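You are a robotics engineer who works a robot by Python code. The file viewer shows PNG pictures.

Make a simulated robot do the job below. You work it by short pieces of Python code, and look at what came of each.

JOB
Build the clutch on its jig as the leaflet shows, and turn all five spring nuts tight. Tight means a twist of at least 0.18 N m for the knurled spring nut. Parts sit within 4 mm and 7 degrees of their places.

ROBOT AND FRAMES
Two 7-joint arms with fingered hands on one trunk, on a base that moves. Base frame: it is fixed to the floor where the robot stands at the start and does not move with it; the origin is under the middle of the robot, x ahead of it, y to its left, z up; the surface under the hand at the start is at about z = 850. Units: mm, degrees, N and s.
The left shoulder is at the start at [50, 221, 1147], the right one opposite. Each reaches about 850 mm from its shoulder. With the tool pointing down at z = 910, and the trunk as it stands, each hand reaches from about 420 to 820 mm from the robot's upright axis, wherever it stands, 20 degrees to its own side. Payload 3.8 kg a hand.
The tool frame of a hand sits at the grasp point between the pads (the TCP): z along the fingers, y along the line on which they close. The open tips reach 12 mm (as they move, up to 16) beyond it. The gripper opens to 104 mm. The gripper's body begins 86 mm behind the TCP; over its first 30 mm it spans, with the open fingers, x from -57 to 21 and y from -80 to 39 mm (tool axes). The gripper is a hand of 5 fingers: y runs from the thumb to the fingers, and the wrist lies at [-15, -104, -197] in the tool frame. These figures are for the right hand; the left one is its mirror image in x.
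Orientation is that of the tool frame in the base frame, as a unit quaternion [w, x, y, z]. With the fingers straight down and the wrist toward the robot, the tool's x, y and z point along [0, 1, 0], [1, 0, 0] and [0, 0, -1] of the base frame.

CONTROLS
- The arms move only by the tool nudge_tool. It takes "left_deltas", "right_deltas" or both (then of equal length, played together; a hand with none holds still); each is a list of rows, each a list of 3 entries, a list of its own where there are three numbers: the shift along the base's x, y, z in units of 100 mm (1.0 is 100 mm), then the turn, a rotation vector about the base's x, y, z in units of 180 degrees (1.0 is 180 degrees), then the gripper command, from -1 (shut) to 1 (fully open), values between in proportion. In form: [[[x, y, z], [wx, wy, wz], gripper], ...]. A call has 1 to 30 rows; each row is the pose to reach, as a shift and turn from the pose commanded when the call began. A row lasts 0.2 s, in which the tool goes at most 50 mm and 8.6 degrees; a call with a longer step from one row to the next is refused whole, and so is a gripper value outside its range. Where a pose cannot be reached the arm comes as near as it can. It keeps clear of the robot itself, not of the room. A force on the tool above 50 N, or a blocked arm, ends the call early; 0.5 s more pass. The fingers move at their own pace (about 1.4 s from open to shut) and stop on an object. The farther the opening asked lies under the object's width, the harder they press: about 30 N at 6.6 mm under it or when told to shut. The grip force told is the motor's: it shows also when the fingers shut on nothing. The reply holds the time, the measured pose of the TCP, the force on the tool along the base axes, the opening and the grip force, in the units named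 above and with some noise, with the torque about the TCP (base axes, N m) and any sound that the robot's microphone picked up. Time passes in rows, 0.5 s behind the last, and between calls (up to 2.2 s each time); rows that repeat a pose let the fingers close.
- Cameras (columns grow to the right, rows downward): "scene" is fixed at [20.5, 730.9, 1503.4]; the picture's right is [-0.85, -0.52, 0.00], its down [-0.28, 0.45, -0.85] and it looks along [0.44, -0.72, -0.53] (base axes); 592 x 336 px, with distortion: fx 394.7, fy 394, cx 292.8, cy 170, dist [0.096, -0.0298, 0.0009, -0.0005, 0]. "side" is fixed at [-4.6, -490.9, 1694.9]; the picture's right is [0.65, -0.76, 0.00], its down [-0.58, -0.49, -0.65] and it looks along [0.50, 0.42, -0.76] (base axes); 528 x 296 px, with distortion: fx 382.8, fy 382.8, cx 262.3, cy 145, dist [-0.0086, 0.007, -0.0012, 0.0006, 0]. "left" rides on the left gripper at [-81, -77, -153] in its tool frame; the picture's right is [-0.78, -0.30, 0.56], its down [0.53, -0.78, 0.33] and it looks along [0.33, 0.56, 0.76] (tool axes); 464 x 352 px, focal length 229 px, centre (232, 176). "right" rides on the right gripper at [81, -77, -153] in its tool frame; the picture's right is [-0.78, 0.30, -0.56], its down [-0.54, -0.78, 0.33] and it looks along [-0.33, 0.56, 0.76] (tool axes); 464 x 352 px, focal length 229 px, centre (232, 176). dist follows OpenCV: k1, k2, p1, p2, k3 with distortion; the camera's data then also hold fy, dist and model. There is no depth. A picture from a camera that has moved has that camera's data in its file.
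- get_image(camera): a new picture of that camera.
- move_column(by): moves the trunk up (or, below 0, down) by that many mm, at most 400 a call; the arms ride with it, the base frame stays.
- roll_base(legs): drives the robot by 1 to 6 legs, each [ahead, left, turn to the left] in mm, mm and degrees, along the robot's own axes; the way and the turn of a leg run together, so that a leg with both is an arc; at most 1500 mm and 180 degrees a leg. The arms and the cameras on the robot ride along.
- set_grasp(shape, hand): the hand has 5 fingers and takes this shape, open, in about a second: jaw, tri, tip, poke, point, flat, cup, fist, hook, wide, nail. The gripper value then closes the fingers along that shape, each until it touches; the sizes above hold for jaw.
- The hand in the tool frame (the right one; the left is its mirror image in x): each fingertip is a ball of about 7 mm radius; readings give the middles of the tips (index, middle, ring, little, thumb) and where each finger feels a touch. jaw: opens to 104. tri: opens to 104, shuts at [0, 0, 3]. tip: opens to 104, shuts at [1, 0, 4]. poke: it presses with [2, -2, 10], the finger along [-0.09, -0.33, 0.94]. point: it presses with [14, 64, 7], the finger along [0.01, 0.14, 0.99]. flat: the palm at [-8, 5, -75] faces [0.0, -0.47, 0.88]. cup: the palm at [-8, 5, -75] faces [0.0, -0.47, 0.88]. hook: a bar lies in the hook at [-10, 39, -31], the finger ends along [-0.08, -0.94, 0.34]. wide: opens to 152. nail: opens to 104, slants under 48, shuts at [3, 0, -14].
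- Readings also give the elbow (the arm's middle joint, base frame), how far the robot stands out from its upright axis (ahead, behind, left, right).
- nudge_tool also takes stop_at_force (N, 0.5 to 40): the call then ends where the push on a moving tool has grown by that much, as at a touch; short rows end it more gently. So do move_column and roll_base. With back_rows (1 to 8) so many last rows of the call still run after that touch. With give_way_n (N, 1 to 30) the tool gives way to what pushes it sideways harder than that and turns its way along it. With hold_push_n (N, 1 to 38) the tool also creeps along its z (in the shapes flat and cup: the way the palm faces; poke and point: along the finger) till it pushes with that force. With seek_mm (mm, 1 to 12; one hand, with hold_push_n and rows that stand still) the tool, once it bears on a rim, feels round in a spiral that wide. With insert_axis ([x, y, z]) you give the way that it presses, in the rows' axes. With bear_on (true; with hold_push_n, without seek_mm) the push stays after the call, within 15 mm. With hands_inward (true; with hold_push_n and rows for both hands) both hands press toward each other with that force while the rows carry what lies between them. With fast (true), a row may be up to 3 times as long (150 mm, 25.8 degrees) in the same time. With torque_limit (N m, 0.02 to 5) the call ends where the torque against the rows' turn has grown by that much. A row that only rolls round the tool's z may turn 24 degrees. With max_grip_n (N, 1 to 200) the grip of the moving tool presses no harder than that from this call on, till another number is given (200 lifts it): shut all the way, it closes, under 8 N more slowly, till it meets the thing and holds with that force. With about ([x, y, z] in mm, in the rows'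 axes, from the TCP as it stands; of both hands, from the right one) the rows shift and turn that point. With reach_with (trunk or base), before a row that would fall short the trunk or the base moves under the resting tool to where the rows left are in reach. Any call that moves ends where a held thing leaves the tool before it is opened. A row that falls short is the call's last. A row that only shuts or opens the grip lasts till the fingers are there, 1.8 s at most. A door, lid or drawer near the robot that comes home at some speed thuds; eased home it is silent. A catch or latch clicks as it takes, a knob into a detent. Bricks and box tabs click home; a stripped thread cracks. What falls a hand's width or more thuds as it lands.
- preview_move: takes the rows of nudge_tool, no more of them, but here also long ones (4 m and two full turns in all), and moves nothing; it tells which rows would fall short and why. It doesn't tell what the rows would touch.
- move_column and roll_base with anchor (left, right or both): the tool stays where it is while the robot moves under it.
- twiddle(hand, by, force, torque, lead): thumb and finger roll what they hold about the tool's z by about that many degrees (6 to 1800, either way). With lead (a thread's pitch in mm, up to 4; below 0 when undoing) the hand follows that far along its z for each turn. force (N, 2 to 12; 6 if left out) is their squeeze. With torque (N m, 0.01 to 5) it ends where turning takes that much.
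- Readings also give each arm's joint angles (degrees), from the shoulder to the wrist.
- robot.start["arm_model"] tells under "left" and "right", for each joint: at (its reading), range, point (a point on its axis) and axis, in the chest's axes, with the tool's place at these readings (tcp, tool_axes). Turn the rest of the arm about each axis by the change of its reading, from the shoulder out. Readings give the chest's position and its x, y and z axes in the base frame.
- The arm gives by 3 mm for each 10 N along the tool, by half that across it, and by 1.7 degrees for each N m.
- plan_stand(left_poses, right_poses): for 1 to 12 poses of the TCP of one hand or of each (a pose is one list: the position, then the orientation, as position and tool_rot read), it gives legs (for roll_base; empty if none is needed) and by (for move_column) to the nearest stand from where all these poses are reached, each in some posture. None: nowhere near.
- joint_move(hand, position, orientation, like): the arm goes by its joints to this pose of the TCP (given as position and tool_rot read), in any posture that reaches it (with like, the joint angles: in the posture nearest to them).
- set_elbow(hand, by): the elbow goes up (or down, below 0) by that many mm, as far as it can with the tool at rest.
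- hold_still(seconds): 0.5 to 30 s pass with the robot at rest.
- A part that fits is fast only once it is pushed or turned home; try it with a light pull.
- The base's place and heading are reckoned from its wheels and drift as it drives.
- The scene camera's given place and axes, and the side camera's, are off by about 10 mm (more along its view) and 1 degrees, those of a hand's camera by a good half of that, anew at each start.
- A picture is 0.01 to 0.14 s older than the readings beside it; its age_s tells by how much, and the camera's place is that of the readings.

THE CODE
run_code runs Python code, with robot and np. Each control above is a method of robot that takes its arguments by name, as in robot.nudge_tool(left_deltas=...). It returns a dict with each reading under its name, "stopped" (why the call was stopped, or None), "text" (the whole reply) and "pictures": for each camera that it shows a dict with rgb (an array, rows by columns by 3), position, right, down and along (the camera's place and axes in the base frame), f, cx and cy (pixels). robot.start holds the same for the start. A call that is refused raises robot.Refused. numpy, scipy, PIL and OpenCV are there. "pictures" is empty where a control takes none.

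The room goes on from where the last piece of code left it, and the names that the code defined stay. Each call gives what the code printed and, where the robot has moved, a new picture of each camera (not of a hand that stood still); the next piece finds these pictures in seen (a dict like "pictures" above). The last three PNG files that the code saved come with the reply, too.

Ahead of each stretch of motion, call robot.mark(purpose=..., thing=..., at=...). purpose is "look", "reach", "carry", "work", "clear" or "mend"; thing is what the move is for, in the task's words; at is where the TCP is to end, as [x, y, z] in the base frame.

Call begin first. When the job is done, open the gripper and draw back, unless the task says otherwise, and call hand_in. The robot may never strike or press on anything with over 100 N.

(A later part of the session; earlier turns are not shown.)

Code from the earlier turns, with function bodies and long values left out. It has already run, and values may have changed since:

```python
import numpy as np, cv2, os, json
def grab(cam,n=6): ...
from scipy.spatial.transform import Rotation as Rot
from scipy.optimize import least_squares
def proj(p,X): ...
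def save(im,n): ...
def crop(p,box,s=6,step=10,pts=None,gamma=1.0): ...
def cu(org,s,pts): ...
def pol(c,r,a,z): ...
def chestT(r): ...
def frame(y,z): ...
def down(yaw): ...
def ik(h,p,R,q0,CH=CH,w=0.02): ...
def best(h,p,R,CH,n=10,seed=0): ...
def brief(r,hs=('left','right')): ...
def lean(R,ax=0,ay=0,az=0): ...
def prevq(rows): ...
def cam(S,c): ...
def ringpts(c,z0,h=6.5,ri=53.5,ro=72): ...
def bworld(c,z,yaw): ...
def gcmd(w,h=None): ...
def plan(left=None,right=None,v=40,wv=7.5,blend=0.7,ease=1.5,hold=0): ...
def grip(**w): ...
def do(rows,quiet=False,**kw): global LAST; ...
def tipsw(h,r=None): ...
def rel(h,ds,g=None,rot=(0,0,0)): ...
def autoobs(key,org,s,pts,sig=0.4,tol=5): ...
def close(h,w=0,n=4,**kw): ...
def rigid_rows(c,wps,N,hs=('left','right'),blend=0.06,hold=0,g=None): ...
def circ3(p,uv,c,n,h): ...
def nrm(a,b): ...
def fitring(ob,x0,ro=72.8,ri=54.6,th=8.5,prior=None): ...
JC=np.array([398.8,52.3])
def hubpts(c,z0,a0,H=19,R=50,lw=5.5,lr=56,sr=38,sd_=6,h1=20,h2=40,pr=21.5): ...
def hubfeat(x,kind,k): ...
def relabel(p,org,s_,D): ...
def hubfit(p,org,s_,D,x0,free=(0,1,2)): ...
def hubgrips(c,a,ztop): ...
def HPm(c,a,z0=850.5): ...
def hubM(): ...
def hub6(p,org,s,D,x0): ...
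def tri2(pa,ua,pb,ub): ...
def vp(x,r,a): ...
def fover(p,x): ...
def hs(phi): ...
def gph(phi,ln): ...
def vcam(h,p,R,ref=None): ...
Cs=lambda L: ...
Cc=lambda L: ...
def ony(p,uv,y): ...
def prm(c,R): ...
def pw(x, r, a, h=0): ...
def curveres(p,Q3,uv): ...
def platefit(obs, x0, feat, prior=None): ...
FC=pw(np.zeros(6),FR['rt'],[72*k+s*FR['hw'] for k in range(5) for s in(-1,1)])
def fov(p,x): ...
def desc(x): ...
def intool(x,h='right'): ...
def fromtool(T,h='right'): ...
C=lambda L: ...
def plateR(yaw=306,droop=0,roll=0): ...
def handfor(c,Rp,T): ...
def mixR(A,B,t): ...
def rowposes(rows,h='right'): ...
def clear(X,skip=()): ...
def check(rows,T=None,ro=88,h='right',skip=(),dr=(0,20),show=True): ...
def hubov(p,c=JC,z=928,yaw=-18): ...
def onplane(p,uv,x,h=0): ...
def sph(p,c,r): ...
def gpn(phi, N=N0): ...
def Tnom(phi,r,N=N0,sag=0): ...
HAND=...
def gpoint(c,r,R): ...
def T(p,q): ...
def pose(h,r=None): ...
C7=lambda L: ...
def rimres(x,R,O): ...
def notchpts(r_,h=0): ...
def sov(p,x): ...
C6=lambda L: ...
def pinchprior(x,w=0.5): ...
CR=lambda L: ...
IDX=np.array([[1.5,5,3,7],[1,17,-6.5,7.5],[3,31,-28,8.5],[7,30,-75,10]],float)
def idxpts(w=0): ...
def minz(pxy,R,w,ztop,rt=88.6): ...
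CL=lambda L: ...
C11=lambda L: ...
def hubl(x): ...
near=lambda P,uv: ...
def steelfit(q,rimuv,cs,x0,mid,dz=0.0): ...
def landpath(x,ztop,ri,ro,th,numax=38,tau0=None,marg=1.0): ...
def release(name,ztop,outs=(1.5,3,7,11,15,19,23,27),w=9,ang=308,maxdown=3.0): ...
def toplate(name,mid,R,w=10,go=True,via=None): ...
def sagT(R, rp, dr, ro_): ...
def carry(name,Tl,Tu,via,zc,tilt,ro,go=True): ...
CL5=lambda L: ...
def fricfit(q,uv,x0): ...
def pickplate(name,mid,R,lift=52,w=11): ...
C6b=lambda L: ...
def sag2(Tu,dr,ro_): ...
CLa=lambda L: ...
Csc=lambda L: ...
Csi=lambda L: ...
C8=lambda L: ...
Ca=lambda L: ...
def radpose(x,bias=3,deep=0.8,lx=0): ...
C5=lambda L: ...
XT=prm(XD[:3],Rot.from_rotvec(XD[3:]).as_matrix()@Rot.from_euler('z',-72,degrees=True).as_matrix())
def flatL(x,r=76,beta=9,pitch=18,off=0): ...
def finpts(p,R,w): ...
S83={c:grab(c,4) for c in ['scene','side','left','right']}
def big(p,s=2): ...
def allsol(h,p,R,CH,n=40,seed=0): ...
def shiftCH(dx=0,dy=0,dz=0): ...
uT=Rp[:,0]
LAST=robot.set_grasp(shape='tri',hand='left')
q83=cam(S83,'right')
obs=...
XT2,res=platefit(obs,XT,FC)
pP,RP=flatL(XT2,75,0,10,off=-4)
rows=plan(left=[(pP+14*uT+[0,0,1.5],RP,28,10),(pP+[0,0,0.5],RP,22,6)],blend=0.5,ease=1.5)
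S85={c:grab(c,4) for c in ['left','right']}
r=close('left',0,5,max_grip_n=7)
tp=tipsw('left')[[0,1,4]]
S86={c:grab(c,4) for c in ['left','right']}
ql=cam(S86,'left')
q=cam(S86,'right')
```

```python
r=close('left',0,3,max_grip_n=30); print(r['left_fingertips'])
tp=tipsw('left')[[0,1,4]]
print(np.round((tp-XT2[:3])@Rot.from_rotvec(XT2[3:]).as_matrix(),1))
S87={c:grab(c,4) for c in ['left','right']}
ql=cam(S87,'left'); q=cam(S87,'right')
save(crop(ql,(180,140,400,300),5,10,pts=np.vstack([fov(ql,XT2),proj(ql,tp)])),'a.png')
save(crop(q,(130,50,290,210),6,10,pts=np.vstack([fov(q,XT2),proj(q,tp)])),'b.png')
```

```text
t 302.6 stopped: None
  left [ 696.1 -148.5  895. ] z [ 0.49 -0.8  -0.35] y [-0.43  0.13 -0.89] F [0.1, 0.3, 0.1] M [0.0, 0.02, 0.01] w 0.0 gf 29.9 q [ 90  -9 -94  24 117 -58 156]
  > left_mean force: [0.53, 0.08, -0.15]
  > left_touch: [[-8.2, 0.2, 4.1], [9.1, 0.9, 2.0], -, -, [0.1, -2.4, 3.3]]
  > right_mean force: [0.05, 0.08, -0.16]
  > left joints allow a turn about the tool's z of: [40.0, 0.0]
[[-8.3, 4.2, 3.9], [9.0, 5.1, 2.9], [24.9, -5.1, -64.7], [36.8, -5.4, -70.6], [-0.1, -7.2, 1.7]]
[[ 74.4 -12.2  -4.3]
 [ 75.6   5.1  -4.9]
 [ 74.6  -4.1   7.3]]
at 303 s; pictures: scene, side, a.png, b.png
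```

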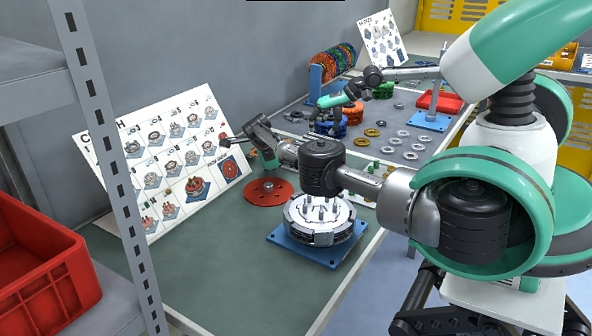

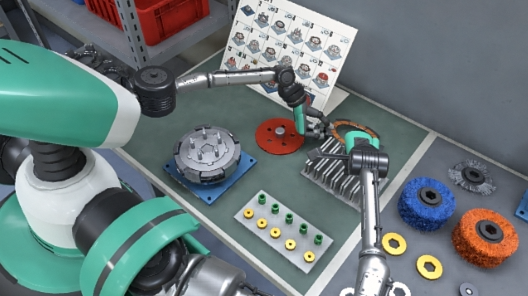

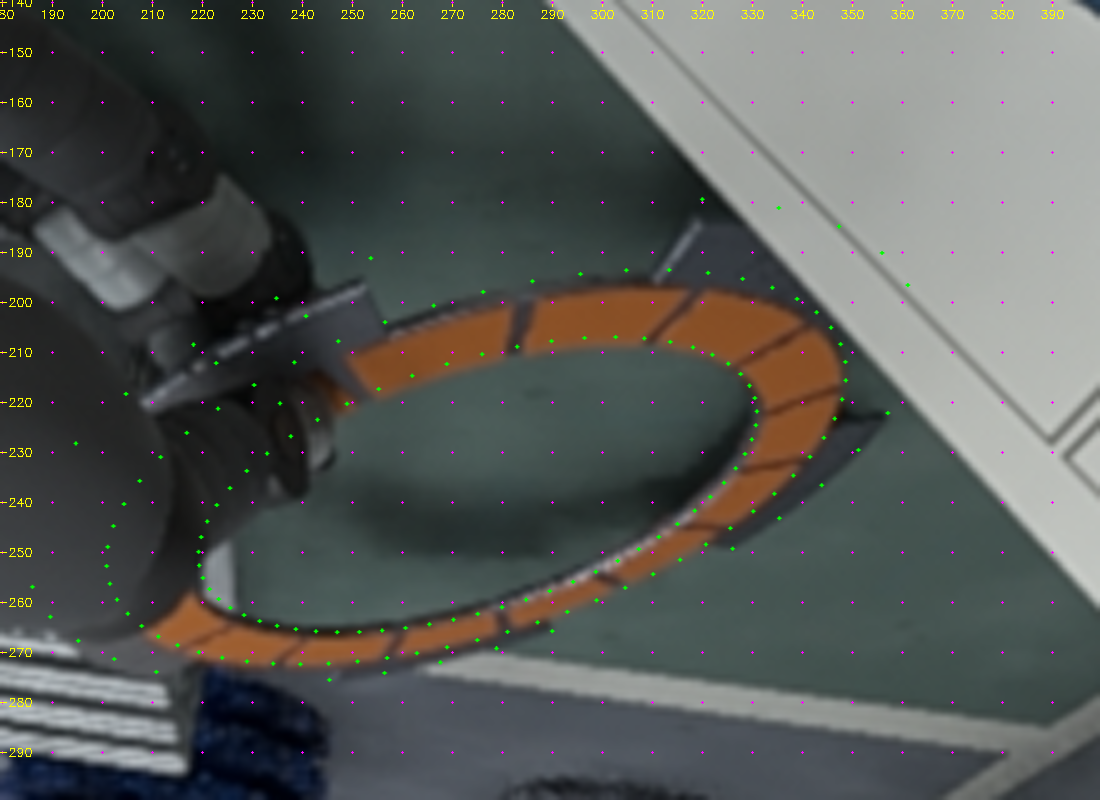

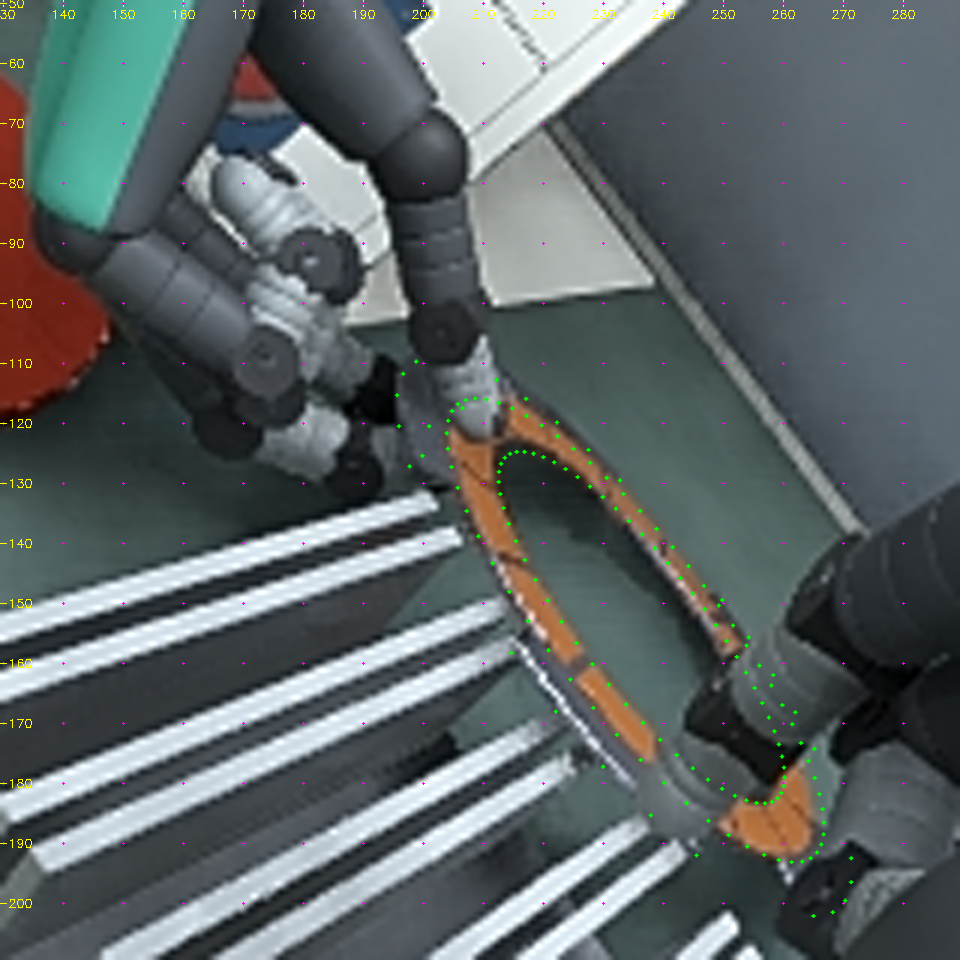

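```python
pl,Rl=pose('left')
def flatR(az,pitch,roll=0):
    z=np.array([np.cos(np.radians(az)),np.sin(np.radians(az)),0]); return lean(lean(frame([0,0,-1],z),ax=-pitch),az=roll)
R1=flatR(300,8); print(np.round(R1,2))
p1=np.array([672,-132,985.])
rows=plan(left=[(pl+[0,0,22],Rl,0,8),(pl+[-6,3,58],mixR(Rl,R1,0.55),0,12),(p1,R1,0,14)],wv=3.5,blend=0.9,ease=2); prevq(rows)
robot.mark(purpose='mend',thing='fallen friction plate',at=p1.tolist())
r=do(rows); print(r['left_fingertips'])
S88={c:grab(c,4) for c in ['left','right']}
save(big(S88['left']),'a.png'); save(big(S88['right']),'b.png')
```

```text
[[-0.87 -0.07  0.5 ]
 [-0.5   0.12 -0.86]
 [ 0.   -0.99 -0.14]]
[11] ['every row is in reach']
t 305.5 stopped: None
  left [ 673.9 -132.2  985.2] z [ 0.5  -0.86 -0.14] y [-0.07  0.12 -0.99] F [-0.3, -0.9, 0.1] M [0.1, 0.05, 0.02] w 0.0 gf 30.3 q [ 101   14 -102   70  104  -36  171]
  > left_touch: [[-7.0, 0.2, 4.0], [8.0, 0.8, 3.2], -, -, [0.6, -3.0, 2.5]]
  > left joints allow a turn about the tool's z of: [20.0, -80.0]
[[-8.3, 4.2, 3.9], [8.5, 4.6, 3.1], [24.9, -5.1, -64.7], [36.8, -5.4, -70.6], [-0.6, -8.1, 1.8]]
at 305 s; pictures: scene, left, side, a.png, b.png
```

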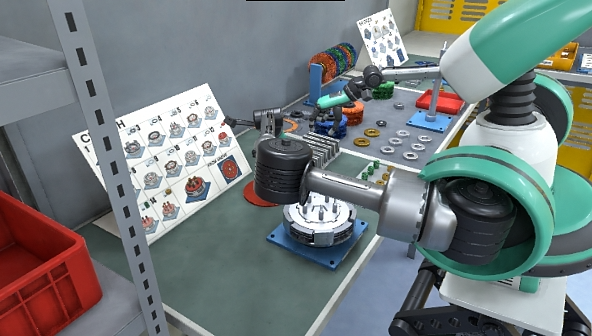

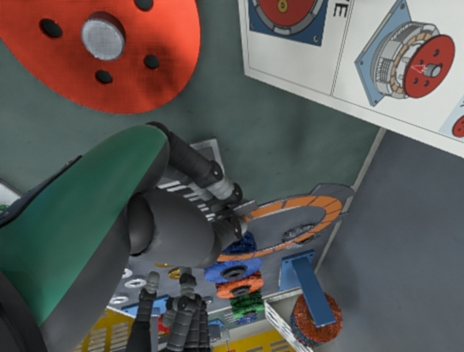

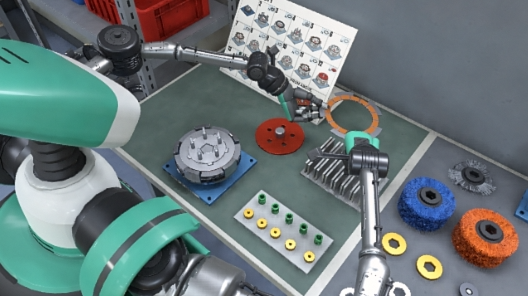

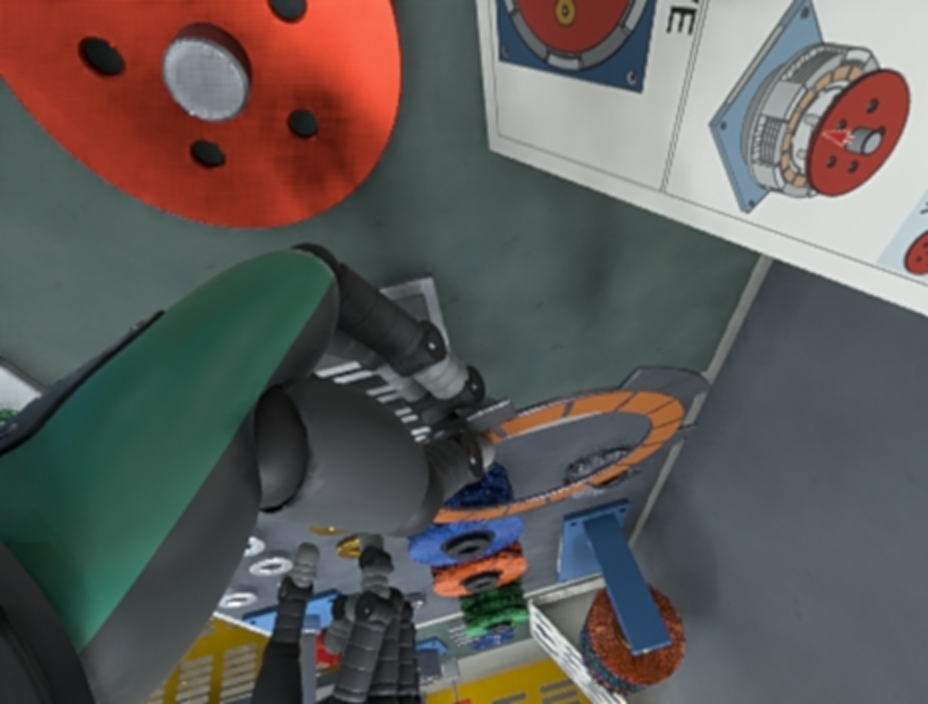

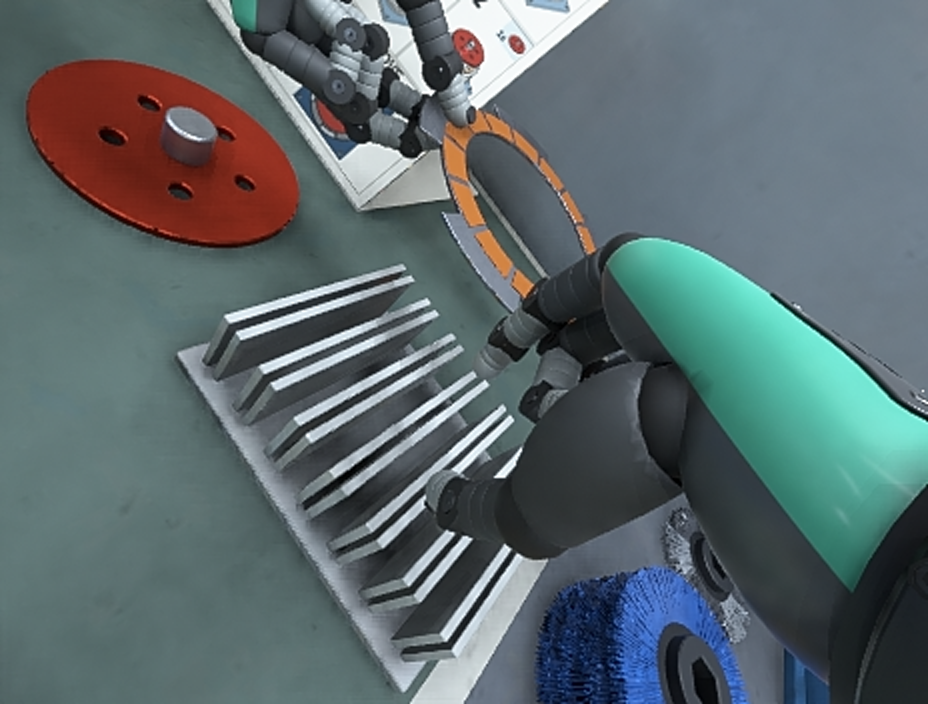

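```python
ql=cam(S88,'left'); q=cam(S88,'right')
pl,Rl=pose('left')
T0=(RP.T@(XT2[:3]-pP), RP.T@Rot.from_rotvec(XT2[3:]).as_matrix())
x0=fromtool(T0,'left'); 
# sag by 8 deg about the pinch
mid=tipsw('left')[[0,1,4,4]].mean(0); Q=Rot.from_rotvec(Rl[:,0]*np.radians(-8)).as_matrix()
x0=prm(mid+Q@(x0[:3]-mid),Q@Rot.from_rotvec(x0[3:]).as_matrix()); print(desc(x0))
save(crop(ql,(190,160,380,290),6,10,pts=fov(ql,x0)),'a.png')
save(crop(q,(190,30,320,170),7,10,pts=fov(q,x0)),'b.png')
```

```text
c [ 709.2 -201.4  977. ] rel [ 310.4 -253.7] yaw 120.0 droop 5.9 roll -0.2 n [ 0.05 -0.09  0.99]
at 305 s; pictures: a.png, b.png
```

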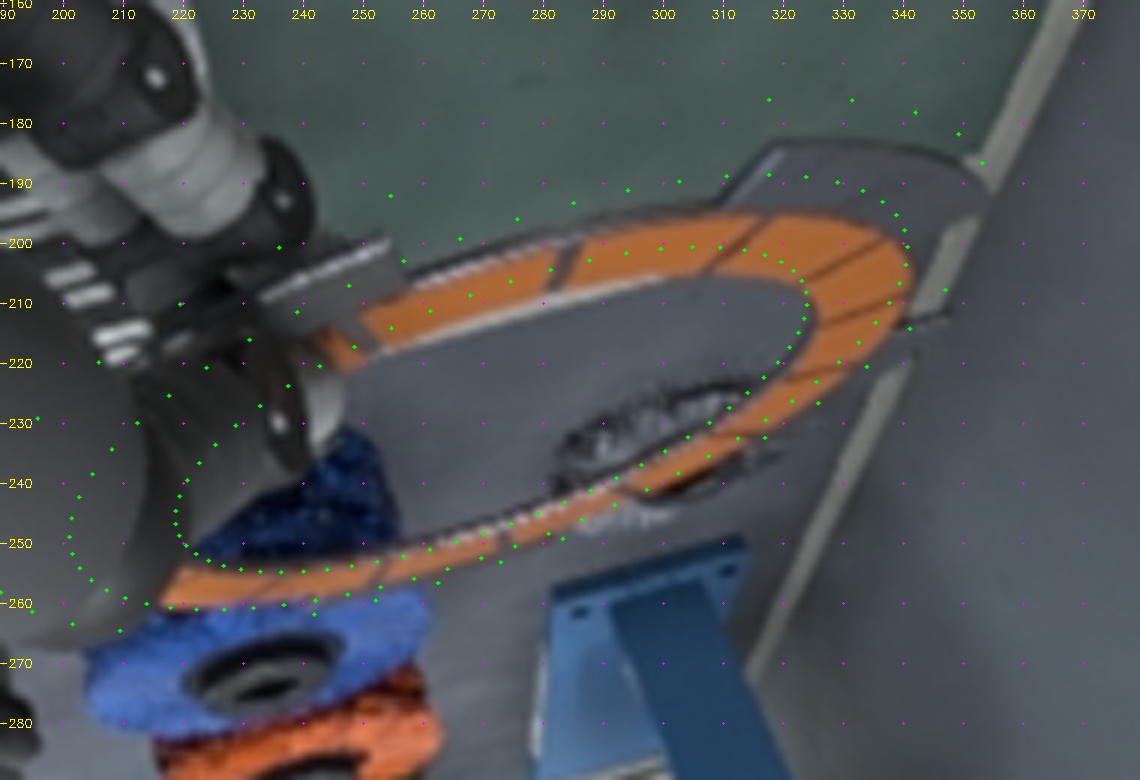

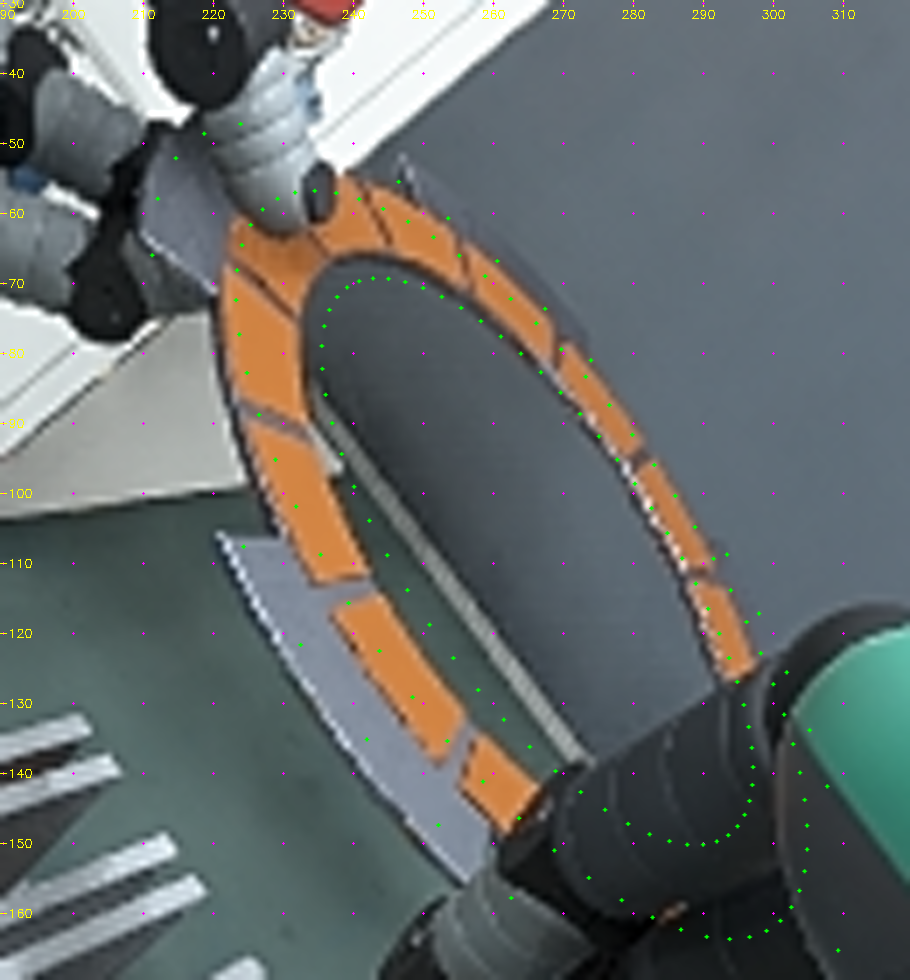

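```python
obs=[(ql,'c',np.array([[254,200],[319,183.5],[356,191],[347,211.5]],float)),(q,'c',np.array([[210,63.5],[221,106],[247,52]],float))]
x1,res=platefit(obs,x0,FC); print(desc(x1),res)
TL=intool(x1,'left'); print(np.round(TL[0],1))
CH=chestT(LAST); print(LAST['chest position'],LAST['chest axes'][0],LAST['robot x, y, heading'])
for dx in (-80,-110,-140,-170):
    C=shiftCH(dx); o=[]
    for p,yaw in [((350,-140,858),0),((350,-324,858),0),((400,-140,872),0),((361,52,965),0),((421,83,965),0),((387,88,965),0),((613,-28,868),0),((613,-28,868),-30)]:
        o.append(round(best('right',p,down(yaw),C,6)[0]))
    for nu in (8,35):
        o.append(round(best('left',(399,130,950),flatR(270,nu),C,14)[0]))
    print(dx,o)
```

```text
c [ 706.7 -200.3  978.7] rel [ 307.9 -252.6] yaw 119.9 droop 7.5 roll -3.1 n [ 0.02 -0.14  0.99] [-0.3 -1.6  0.2 -0.3 -1.2  1.2  0.1 -0.4  0.4 -0.7  0.4  0.7  1.7 -1.2]
[ 5.6 -4.  75.5]
[27.0, -0.9, 1156.4] [0.9908, -0.0019, -0.1356] [13.5, -1.3, 0.0]
-80 [7, 10, 16, 7, 12, 10, 27, 19, 36, 8]
-110 [13, 16, 22, 8, 15, 12, 23, 12, 34, 7]
-140 [19, 22, 27, 11, 18, 14, 16, -15, 32, 4]
-170 [25, 28, 29, 13, 21, 17, -19, -36, 30, 4]
at 305 s; pictures: none, as the robot has not moved
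```

```python
ref=(cam(S88,'right'),)+pose('right')
C=shiftCH(-125)
ring=np.array([[JC[0]+90*np.cos(a),JC[1]+90*np.sin(a),930] for a in np.radians([0,90,180,270])])
for p,yaw,ax,ay in [((420,-130,990),35,0,25),((430,-130,985),45,0,20),((440,-120,985),50,5,22),((420,-120,985),45,5,25),((450,-110,985),55,5,22)]:
    R=lean(down(yaw),ax=ax,ay=ay); c=vcam('right',np.array(p,float),R,ref)
    b=best('right',p,R,C,8)
    print(p,yaw,ax,ay,'z',np.round(R[:,2],2),'cam',np.round(c['position']),'uv',np.round(proj(c,np.vstack([[*JC,930],ring]))).astype(int).tolist(),round(b[0]),np.round(b[1]))
print(np.round(cam(S83,'left')['position']))
```

```text
(420, -130, 990) 35 0 25 z [-0.24  0.35 -0.91] cam [ 351. -168. 1156.] uv [[125, 122], [188, 100], [96, 78], [41, 150], [160, 175]] 33 [ 55.  40. -28.  98.  80. -82.   9.]
(430, -130, 985) 45 0 20 z [-0.24  0.24 -0.94] cam [ 359. -169. 1150.] uv [[135, 102], [203, 93], [116, 54], [46, 114], [159, 162]] 29 [ 59.  37. -31.  92.  81. -86.  -3.]
(440, -120, 985) 50 5 22 z [-0.34  0.18 -0.92] cam [ 387. -159. 1157.] uv [[147, 101], [217, 93], [133, 50], [61, 111], [164, 165]] 23 [ 66.  31. -35.  80.  83. -92.  -8.]
(420, -120, 985) 45 5 25 z [-0.36  0.24 -0.9 ] cam [ 370. -160. 1157.] uv [[154, 107], [220, 92], [135, 60], [74, 125], [178, 167]] 25 [ 62.  35. -33.  88.  84. -90.  -0.]
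(450, -110, 985) 55 5 22 z [-0.36  0.14 -0.92] cam [ 401. -153. 1157.] uv [[152, 104], [223, 100], [144, 53], [66, 109], [161, 170]] 21 [ 70.  27. -37.  74.  84. -94. -14.]
[ 326.  245. 1157.]
at 305 s; pictures: none, as the robot has not moved
```

```python
robot.mark(purpose='carry',thing='friction plate',at=[549,-132,985])
LAST=robot.roll_base(legs=[[-125,0,0]]); brief(LAST); print(LAST['robot x, y, heading'],LAST['left_fingertips'])
CH=chestT(LAST)
pl,Rl=pose('left'); pr,Rr=pose('right')
YL=89.7; FARL=np.array([np.cos(np.radians(YL+180)),np.sin(np.radians(YL+180))])
pa,Ra=handfor([*JC,1006],plateR(YL,8),TL); pb,Rb=handfor([*JC,985],plateR(YL,8),TL)
print(np.round(pa,1),np.round(Ra,2))
Ro=lean(down(35),ay=25)
wl=[([540,-40,1005],mixR(Rl,Ra,0.25),0,30),([495,70,1016],mixR(Rl,Ra,0.65),0,30),(pa+[12,0,2],Ra,0,26),(pa,Ra,0,12)]
wr=[(pr+[0,0.1,0],Rr,45,0.02),([420,-130,990],Ro,45,22)]
rows=plan(left=wl,right=wr,v=30,wv=5,blend=0.9,ease=2.5); prevq(rows); check(rows,TL,h='left',dr=(0,8)); check(rows,h='right')
dm=[]
for (a,A),(b,B) in zip(rowposes(rows,'left'),rowposes(rows,'right')):
    X=pw(prm(a+A@TL[0],A@TL[1]),88,np.arange(0,360,10)); H=HAND[:,:3]@B.T+b
    dm.append(round((np.linalg.norm(X[:,None]-H[None],axis=2)-HAND[:,3]).min()))
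print(dm)
qq=np.array(LAST['left_joint angles'])
for i,(p,R) in enumerate(rowposes(rows,'left')):
    qq,e,pts=ik('left',p,R,qq,CH)
    if i%3==0: print(i,np.round(p),np.round(qq),round(e,1),np.round(pts[3]))
```

```text
t 307.3 stopped: None
  left [ 547.3 -132.2  985.7] z [ 0.49 -0.86 -0.14] y [-0.07  0.12 -0.99] F [0.3, -0.2, -1.7] M [0.07, 0.01, 0.02] w 0.0 gf 30.0 q [ 101   14 -102   70  103  -36  171]
  right [ 451.7 -270.1  962.9] z [ 0.18  0.11 -0.98] y [0.85 0.49 0.21] F [0.0, -0.7, 0.0] M [-0.04, -0.03, 0.0] w 43.9 gf 0.0 q [100  76 -96 108  88 -38   2]
  > left_touch: [[-8.5, -0.6, 3.9], [7.8, 0.9, 2.7], -, -, [-0.2, -3.4, 2.1]]
[-104.6, 2.2, -0.4] [[-8.3, 4.2, 3.9], [8.5, 4.6, 3.1], [24.9, -5.1, -64.7], [36.8, -5.4, -70.6], [-0.6, -8.1, 1.8]]
[ 404.5  127.6 1012.8] [[-1.   -0.05 -0.  ]
 [-0.    0.15 -0.99]
 [ 0.05 -0.99 -0.15]]
[15, 15] ['every row is in reach']
{('hand', 'studs'): (23, 4, 5), ('plate', 'studs'): (25, 10, 8)}
{}
[33, 38, 50, 65, 82, 97, 109, 115, 115, 111, 107, 104, 95, 86, 84]
0 [ 547. -126.  987.] [ 101.   16. -102.   71.  104.  -37.  170.] 0.1 [ 233.  271. 1164.]
3 [ 540.  -55. 1001.] [100.  28. -96.  76. 112. -44. 154.] 0.0 [ 216.  330. 1157.]
6 [ 513.   25. 1011.] [ 97.  40. -91.  81. 120. -54. 137.] 0.0 [ 186.  387. 1149.]
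9 [ 469.   88. 1016.] [ 96.  51. -88.  86. 126. -64. 124.] 0.0 [ 151.  429. 1145.]
12 [ 415.  124. 1014.] [ 95.  60. -87.  94. 128. -69. 118.] 0.0 [ 115.  460. 1144.]
at 307 s; pictures: scene, right, left, side
```

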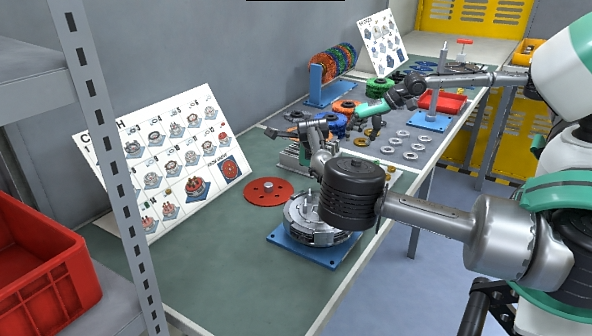

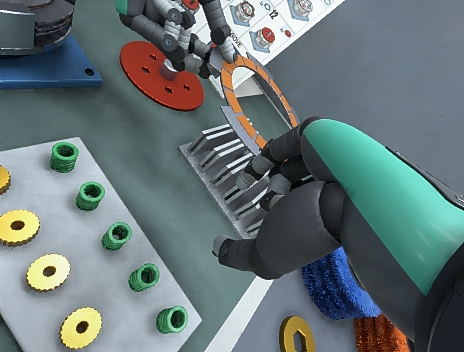

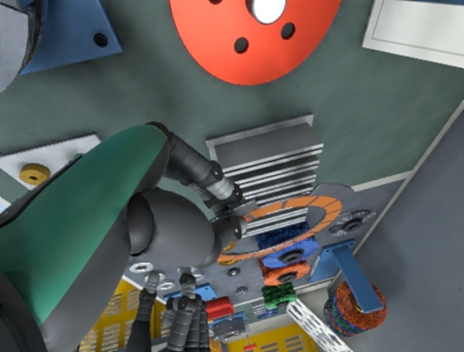

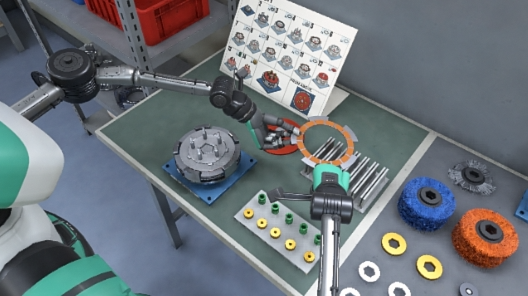

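```python
S89={c:grab(c,6) for c in ['left','right','scene','side']}; L89=LAST
pc,Rc=handfor([*JC,960],plateR(YL,8),TL)
wl=[([540,-40,1005],mixR(Rl,Ra,0.25),0,30),([495,70,1016],mixR(Rl,Ra,0.65),0,30),(pa+[14,0,3],Ra,0,26),(pa+[0,0,-6],Ra,0,12),(pc,Ra,0,12)]
wr=[(pr+[0,0.1,0],Rr,45,0.025),([420,-130,990],Ro,45,20)]
rows=plan(left=wl,right=wr,v=30,wv=5,blend=0.9,ease=2.5); prevq(rows); w=check(rows,TL,h='left',dr=(0,8)); 
print([np.round(p+R@TL[0]).astype(int).tolist() for p,R in rowposes(rows,'left')][8:])
robot.mark(purpose='carry',thing='friction plate',at=pc.tolist())
r=do(rows); print(r['left_fingertips'])
S90={c:grab(c,6) for c in ['left','right']}
ql=cam(S90,'left'); q=cam(S90,'right'); x0=fromtool(TL,'left'); print(desc(x0))
save(crop(q,(20,20,240,200),5,10,pts=np.vstack([fov(q,x0)])),'a.png')
save(crop(q,(20,20,240,200),5,10,pts=np.vstack([hubov(q)])),'b.png')
save(crop(ql,(180,120,400,300),5,10,pts=np.vstack([fov(ql,x0),hubov(ql)])),'c.png')
```

```text
[19, 19] ['every row is in reach']
{('hand', 'studs'): (22, 18, 14), ('plate', 'studs'): (25, 10, 8), ('plate', 'basket'): (0, 17, 8), ('hand', 'basket'): (11, 18, 6)}
[[496, -5, 1008], [475, 12, 1009], [452, 27, 1009], [431, 40, 1008], [414, 48, 1005], [404, 52, 999], [400, 52, 990], [399, 52, 979], [399, 52, 969], [399, 52, 962], [399, 52, 960]]
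t 311.6 stopped: None
  left [404.9 128.1 965.2] z [-0.   -0.99 -0.15] y [-0.05  0.15 -0.99] F [0.2, -0.7, -0.2] M [0.07, 0.0, 0.02] w 0.0 gf 30.1 q [ 90  62 -88  95 127 -65 113]
  right [ 418.7 -129.6  991.8] z [-0.24  0.35 -0.91] y [0.82 0.57 0.  ] F [0.0, 0.0, -0.3] M [0.02, -0.03, 0.01] w 43.9 gf 0.0 q [101  59 -92  99 113 -51   6]
  > left_touch: [[-8.1, -0.1, 3.9], [8.6, 0.4, 3.1], -, -, [0.1, -3.2, 1.5]]
  > left joints allow a turn about the tool's z of: [70.0, -90.0]
  > right joints allow a turn about the tool's z of: [170.0, -100.0]
[[-8.3, 4.2, 3.9], [9.2, 5.1, 3.6], [24.9, -5.1, -64.7], [36.8, -5.4, -70.6], [-0.6, -8.1, 1.8]]
c [399.2  52.8 958.3] rel [0.4 0.5] yaw 89.7 droop 8.0 roll -0.3 n [-0.01 -0.14  0.99]
at 312 s; pictures: scene, right, left, side, a.png, b.png, c.png
```

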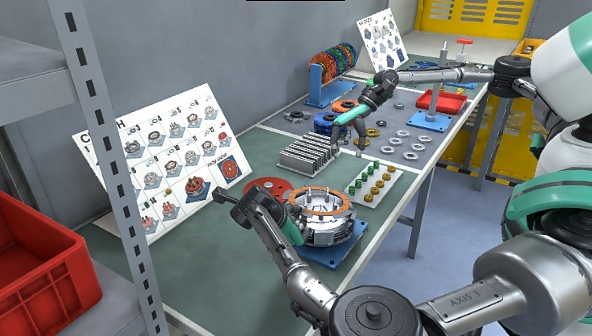

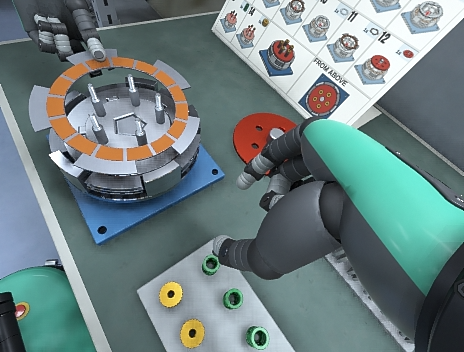

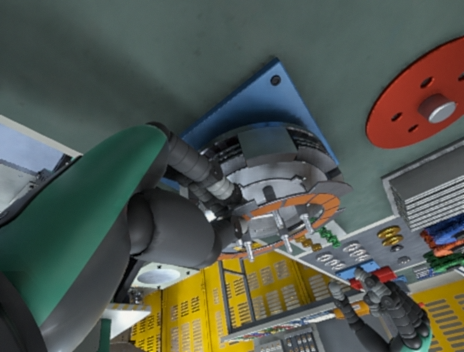

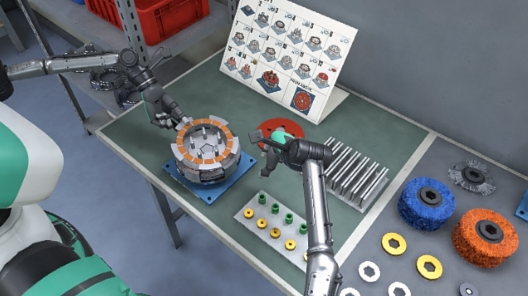

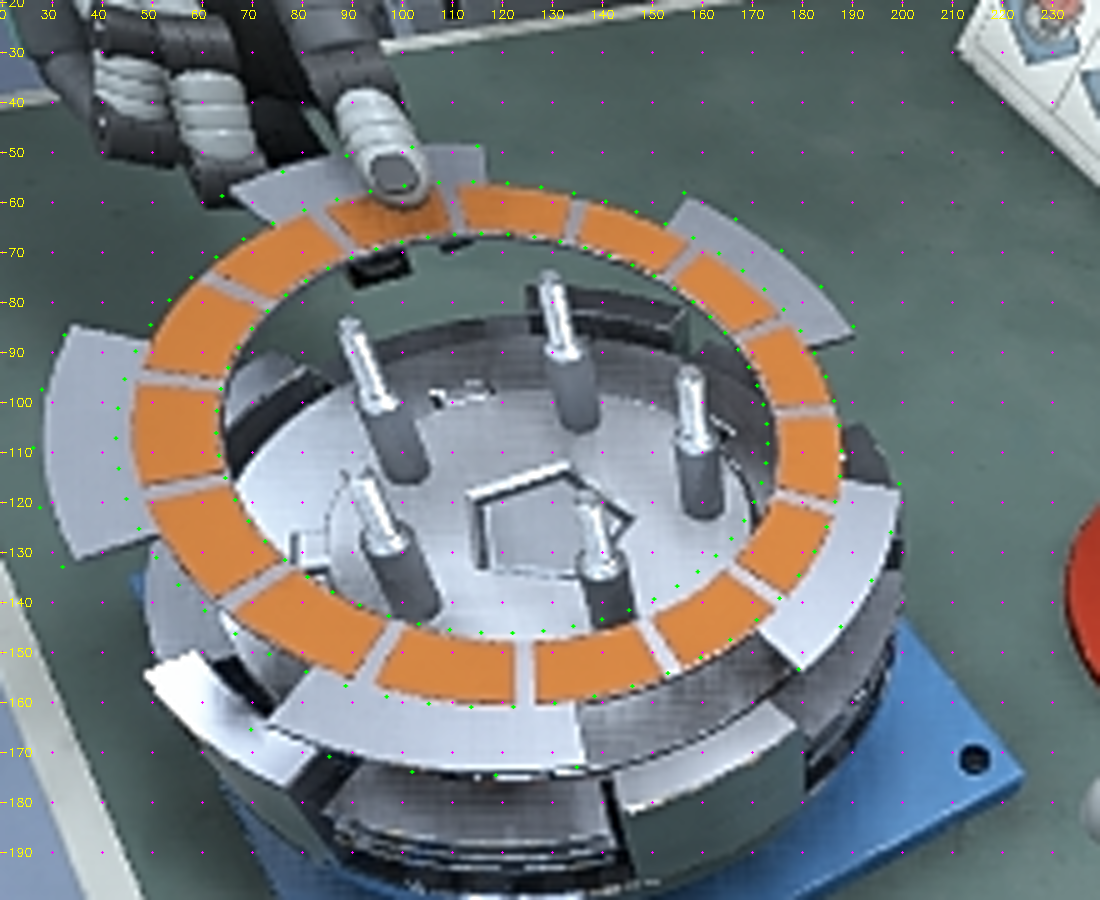

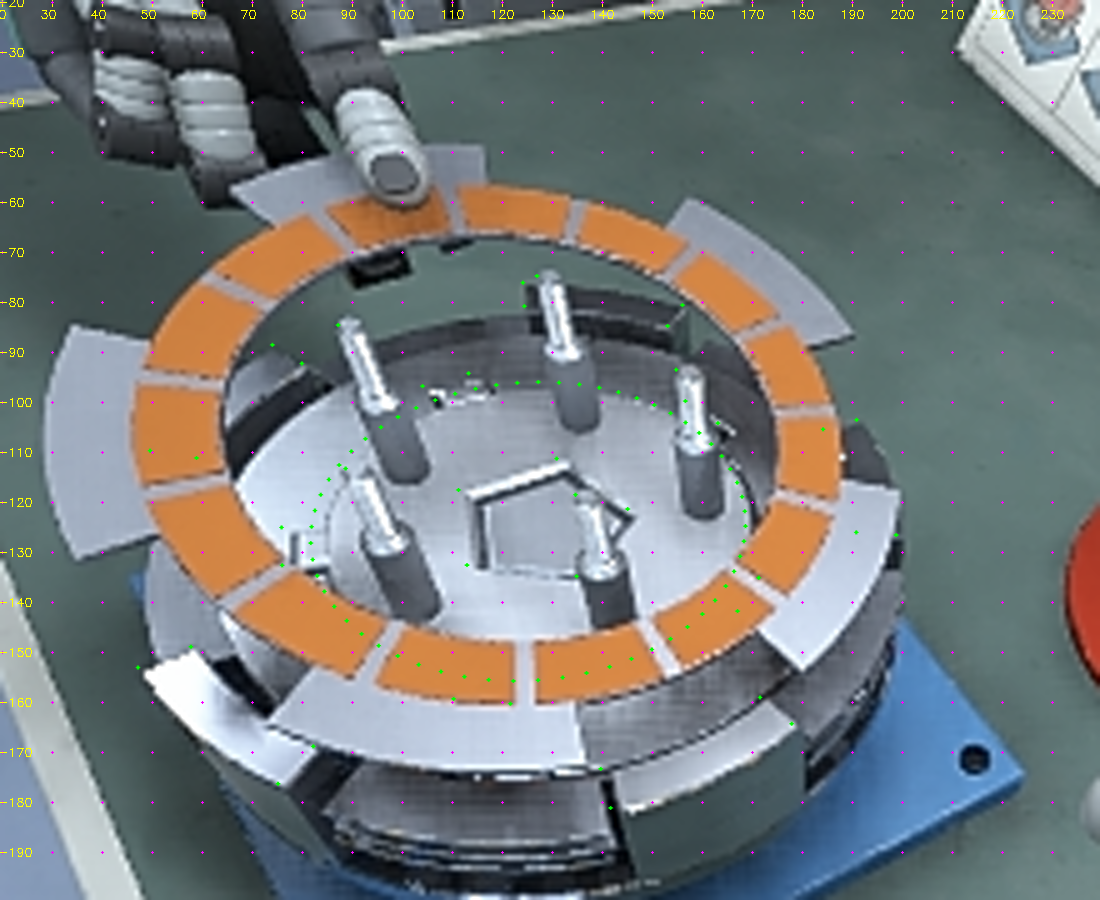

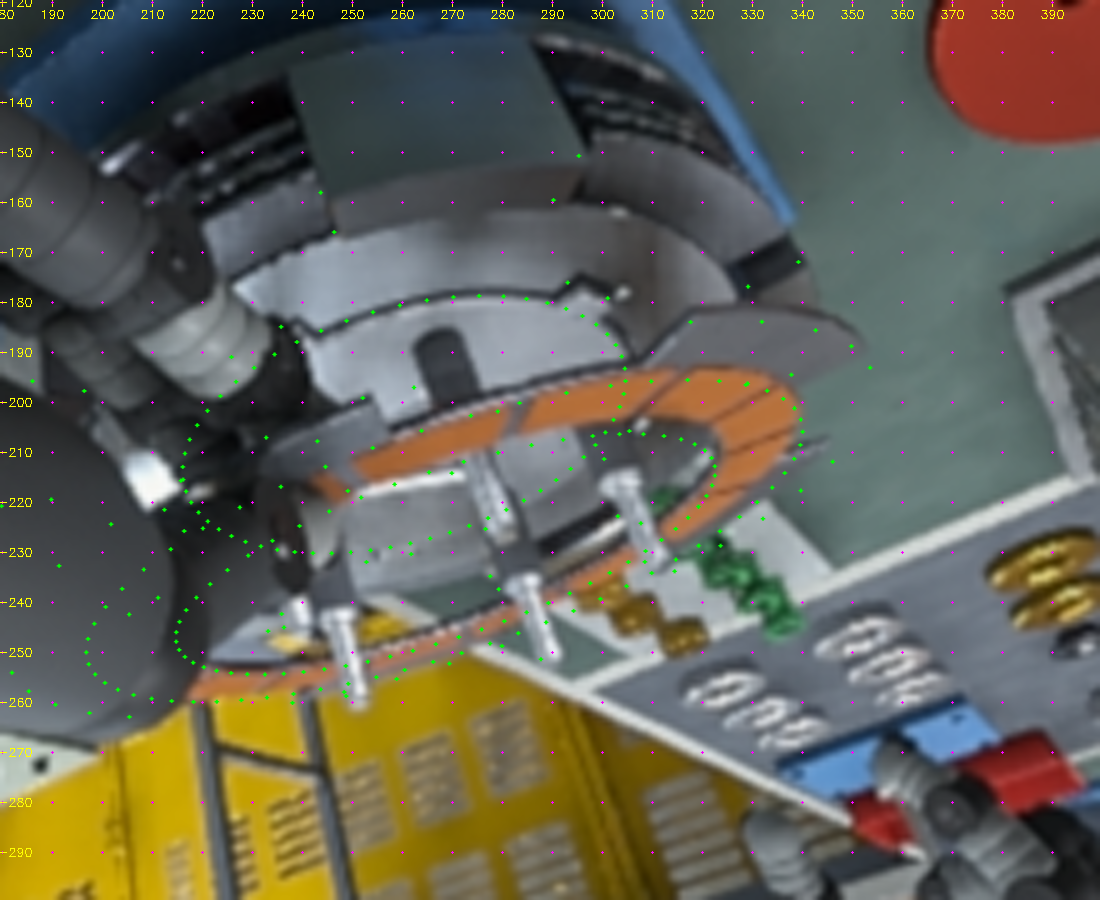

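```python
org=(20,20)
uvp=cu(org,5,[(231,188),(486,146),(689,199),(854,334),(900,492),(803,668),(586,765),(270,724),(78,559),(72,326)])
xp,res=platefit([(q,'c',uvp)],x0,FC); print(desc(xp),res)
MH=np.vstack([pol([0,0],37.6,54+72*np.arange(5),970)]+[pol([0,0],r_,[54+72*k+s*14.3 for k in range(5) for s in(-1,1)],930.5) for r_ in(78.2,88.5)]+[pol([0,0],21.3,54+72*np.arange(5),928)])-[0,0,928]
def hubfit(obs,x0=(399.5,52.5,928,0),dof=4):
    W=lambda x: Rot.from_euler('zyx',[x[3]]+(list(x[4:]) if len(x)>4 else [0,0]),degrees=True).apply(MH)+x[:3]
    x0=np.array(list(x0)+[0]*(dof-4),float)
    lab=[np.argmin(np.linalg.norm(proj(p,W(x0))[None]-uv[:,None],axis=2),axis=1) for p,uv in obs]
    s=least_squares(lambda x:np.concatenate([(proj(p,W(x)[l])-uv).ravel() for (p,uv),l in zip(obs,lab)]),x0,loss='soft_l1')
    return s.x,np.round(s.fun,1),lab
uvh=cu(org,5,[(349,324),(549,277),(689,371),(588,499),(358,476),(528,287),(688,307),(672,331),(146,673),(193,651),(285,783),(325,750),(630,808),(768,702),(802,728),(467,494),(567,460),(635,518),(476,570)])
for dof in (4,6):
    xh,res,lab=hubfit([(q,uvh)],dof=dof); print(np.round(xh,1),res,lab)
uvl=cu((180,120),5,[(358,705),(552,655),(660,567),(505,530),(332,202),(584,168),(575,198),(340,236)])
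xl,res,lab=hubfit([(ql,uvl)]); print(np.round(xl,1),res,lab)
mid=tipsw('left')[[0,1,4]]; print(np.round((mid-xp[:3])@Rot.from_rotvec(xp[3:]).as_matrix(),1))
```

```text
c [401.8  55.2 955. ] rel [3.  2.9] yaw 89.9 droop 9.7 roll 1.3 n [ 0.02 -0.17  0.99] [-0.2  0.2 -0.4 -0.1 -0.1 -0.3  0.1  0.2 -0.1 -0.2 -0.   0.7  0.5 -0.1 -0.4 -0.2 -0.1 -0.1  0.6 -0. ]
[400.1  49.7 928.5   0.1] [-0.3  0.9 -0.6  0.3 -0.6  0.3 -0.3 -0.2 -0.4 -0.7  0.4 -0.5  0.3 -0.   0.6 -0.6  0.3 -0.2  1.5  0.   0.7  1.1 -0.2  0.2 -1.6  0.8  0.5 -0.2  0.1 -0.2 -0.  -0.2 -0.4  0.3  0.3 -1.2  0.  -0.3] [array([ 1,  0,  4,  3,  2, 16, 15,  5, 19,  9, 20, 10, 21, 12, 22, 26, 25, 29, 27])]
[399.9  49.6 928.6   0.4   0.8   0.1] [-0.1  0.6 -0.4  0.4 -0.2  0.5  0.3 -0.3  0.  -1.   0.  -0.2  0.   0.4  0.3 -0.2 -0.3 -0.5  1.  -0.2  0.6  0.9 -0.3  0.  -1.3  0.8  0.7 -0.1  0.3 -0.1 -0.2 -0.2 -0.6  0.4  0.2 -1.1 -0.1 -0.3] [array([ 1,  0,  4,  3,  2, 16, 15,  5, 19,  9, 20, 10, 21, 12, 22, 26, 25, 29, 27])]
[400.6  50.4 929.2   0.6] [ 0.3 -1.1  0.5  1.4 -0.3 -0.4 -1.3  0.8 -0.1 -0.6  1.2 -1.6 -2.1  1.2  1.   0.4] [array([ 2,  3,  4,  0, 16, 15,  5,  6])]
[[ 69.5 -11.2  -6.4]
 [ 69.9   6.3  -6.9]
 [ 71.9  -3.8   6. ]]
at 312 s; pictures: none, as the robot has not moved
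```

```python
xh,res,lab=hubfit([(q,uvh)]); 
ql2=dict(ql); ql2['position']=ql['position']+(xh[:3]-xl[:3])
uvpl=cu((180,120),5,[(373,398),(690,308),(862,336),(830,437)])
xp2,res=platefit([(q,'c',uvp),(ql2,'c',uvpl)],xp,FC); print(desc(xp2),res)
print(np.round(IDX,1))
JL2=xh[:2].copy(); YL=90.1; FARL=np.array([np.cos(np.radians(YL+180)),np.sin(np.radians(YL+180))])
def fingL(w=0):
    P=np.array([[0,4.6,3.4,6.5],[0,16,-6,7.5],[0,31,-28,8.5],[0,30,-75,11]],float); P[:,1]+=np.array([1,.75,.4,0])*(0 if w<=0 else (w+14)/2-4.6)
    A=np.vstack([P[i]+(P[i+1]-P[i])*t for i in range(3) for t in np.linspace(0,1,12)])
    return np.vstack([A+[-8.5,0,0,0],A+[8.8,0,0,0]])
def minzL(pxy,R,w):
    P=fingL(w); X=P[:,:3]@R.T; rr=np.hypot(X[:,0]+pxy[0]-JL2[0],X[:,1]+pxy[1]-JL2[1]); o=0
    for rt,zt in((74,925.1),(88.6,922.7)):
        d=np.maximum(rr-rt,0); ok=d<P[:,3]
        if ok.any(): o=max(o,(zt+np.sqrt(P[ok,3]**2-d[ok]**2)-X[ok,2]).max())
    return o
def landL(x,numax=30,marg=1.0,ztop=925.1,bias=1.0,ri=57.5,ro=73.5,th=4):
    T_=intool(x,'left'); p0,R0=pose('left'); mt=R0.T@(tipsw('left')[[0,1,4,4]].mean(0)-p0)
    Rp=Rot.from_rotvec(x[3:]).as_matrix(); m=(p0+R0@mt-x[:3])@Rp; tau0=np.degrees(np.arcsin(Rp[2,0])); zf=ztop+th/2; W=[]
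    def at(nu,z):
        Rh=plateR(YL,nu)@T_[1].T; tau=min(nu,np.degrees(np.arcsin(np.clip((z-zf)/(m[0]+ro),-1,1))))
        c=JL2+FARL*(bias+ri*(1-np.cos(np.radians(tau)))); pin=np.r_[c,0]+plateR(YL,tau)@[m[0],m[1],0]; pin[2]=z
        return pin-Rh@mt,Rh,tau
    def zl(nu):
        p,Rh,tau=at(nu,940); return max(minzL(p,Rh,0)+(Rh@mt)[2]+marg,zf+12)
    z0=(p0+R0@mt)[2]; zland=zf+(m[0]+ro)*np.sin(np.radians(tau0))
    W.append(at(tau0,z0-3)); W.append(at(tau0,max(zl(tau0)+0.5,zland)))
    for nu in np.linspace(tau0,numax,5)[1:]: W.append(at(nu,zl(nu)))
    for p,Rh,tau in W: print(np.round(p,1),round(tau,1),np.round(Rh[:,2],2),round(minzL(p,Rh,9),1))
    return W
W=landL(xp2)
```

```text
c [401.2  53.5 956.6] rel [2.4 1.2] yaw 90.0 droop 9.7 roll 1.3 n [ 0.02 -0.17  0.99] [-0.9 -0.1 -0.6 -0.4 -0.  -0.5  0.4  0.1  0.4 -0.1  0.4  1.1  0.5  0.5 -1.   0.5 -1.1  0.3 -0.5 -0.1 -0.5 -1.7  1.2 -1.4  1.6  0.7  0.2 -0.6]
[[  1.5   5.    3.    7. ]
 [  1.   17.   -6.5   7.5]
 [  3.   31.  -28.    8.5]
 [  7.   30.  -75.   10. ]]
[403.7 122.1 962.2] 9.7 [-0.   -0.99 -0.15] 953.8
[403.7 122.1 950.9] 9.7 [-0.   -0.99 -0.15] 953.8
[403.7 122.6 948. ] 8.7 [-0.   -0.97 -0.23] 951.4
[403.7 123.  946. ] 7.7 [-0.   -0.95 -0.32] 949.2
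[403.7 123.3 944.1] 6.9 [-0.   -0.92 -0.4 ] 947.4
[403.7 123.5 942.7] 6.2 [-0.   -0.88 -0.48] 945.9
at 312 s; pictures: none, as the robot has not moved
```

```python
W=landL(xp2,numax=25,bias=1.5,marg=1.5)
rows=plan(left=[(p,R,0,4.5) for p,R,t in W],wv=3,blend=0.5,ease=1.5); prevq(rows)
robot.mark(purpose='carry',thing='friction plate',at=W[-1][0].tolist())
r=do(rows,stop_at_force=6); print(r['left_fingertips'])
S91={c:grab(c,6) for c in ['left','right']}
ql=cam(S91,'left'); q=cam(S91,'right')
xe=prm([*(JL2+FARL*1.9),927.1+73.5*np.sin(np.radians(7))],plateR(YL,7))
save(crop(q,(20,30,240,210),5,10,pts=fov(q,xe)),'a.png')
save(crop(ql,(180,120,400,300),5,10),'b.png')
```

```text
[403.7 121.6 962.2] 9.7 [-0.   -0.99 -0.15] 954.1
[403.7 121.6 951.6] 9.7 [-0.   -0.99 -0.15] 954.1
[403.7 121.9 949.3] 9.2 [-0.   -0.98 -0.21] 952.1
[403.7 122.2 947.6] 8.5 [-0.   -0.96 -0.28] 950.4
[403.7 122.5 946.1] 7.8 [-0.   -0.94 -0.34] 948.8
[403.7 122.7 944.8] 7.1 [-0.   -0.92 -0.4 ] 947.5
[11] ['every row is in reach']
t 314.1 stopped: None
  left [403.  122.  947.5] z [-0.01 -0.92 -0.4 ] y [-0.02  0.4  -0.92] F [1.1, -0.2, 0.4] M [-0.06, 0.01, 0.02] w 0.0 gf 30.0 q [ 95  58 -92  98 113 -69 126]
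  > left_touch: [[-7.7, 1.0, 3.1], [9.1, 1.6, 2.9], -, -, [-0.5, -2.8, 3.2]]
  > left joints allow a turn about the tool's z of: [80.0, -90.0]
[[-8.3, 4.2, 3.9], [9.2, 5.0, 3.7], [24.9, -5.1, -64.7], [36.8, -5.4, -70.6], [0.4, -6.7, 2.2]]
at 314 s; pictures: scene, left, side, a.png, b.png
```

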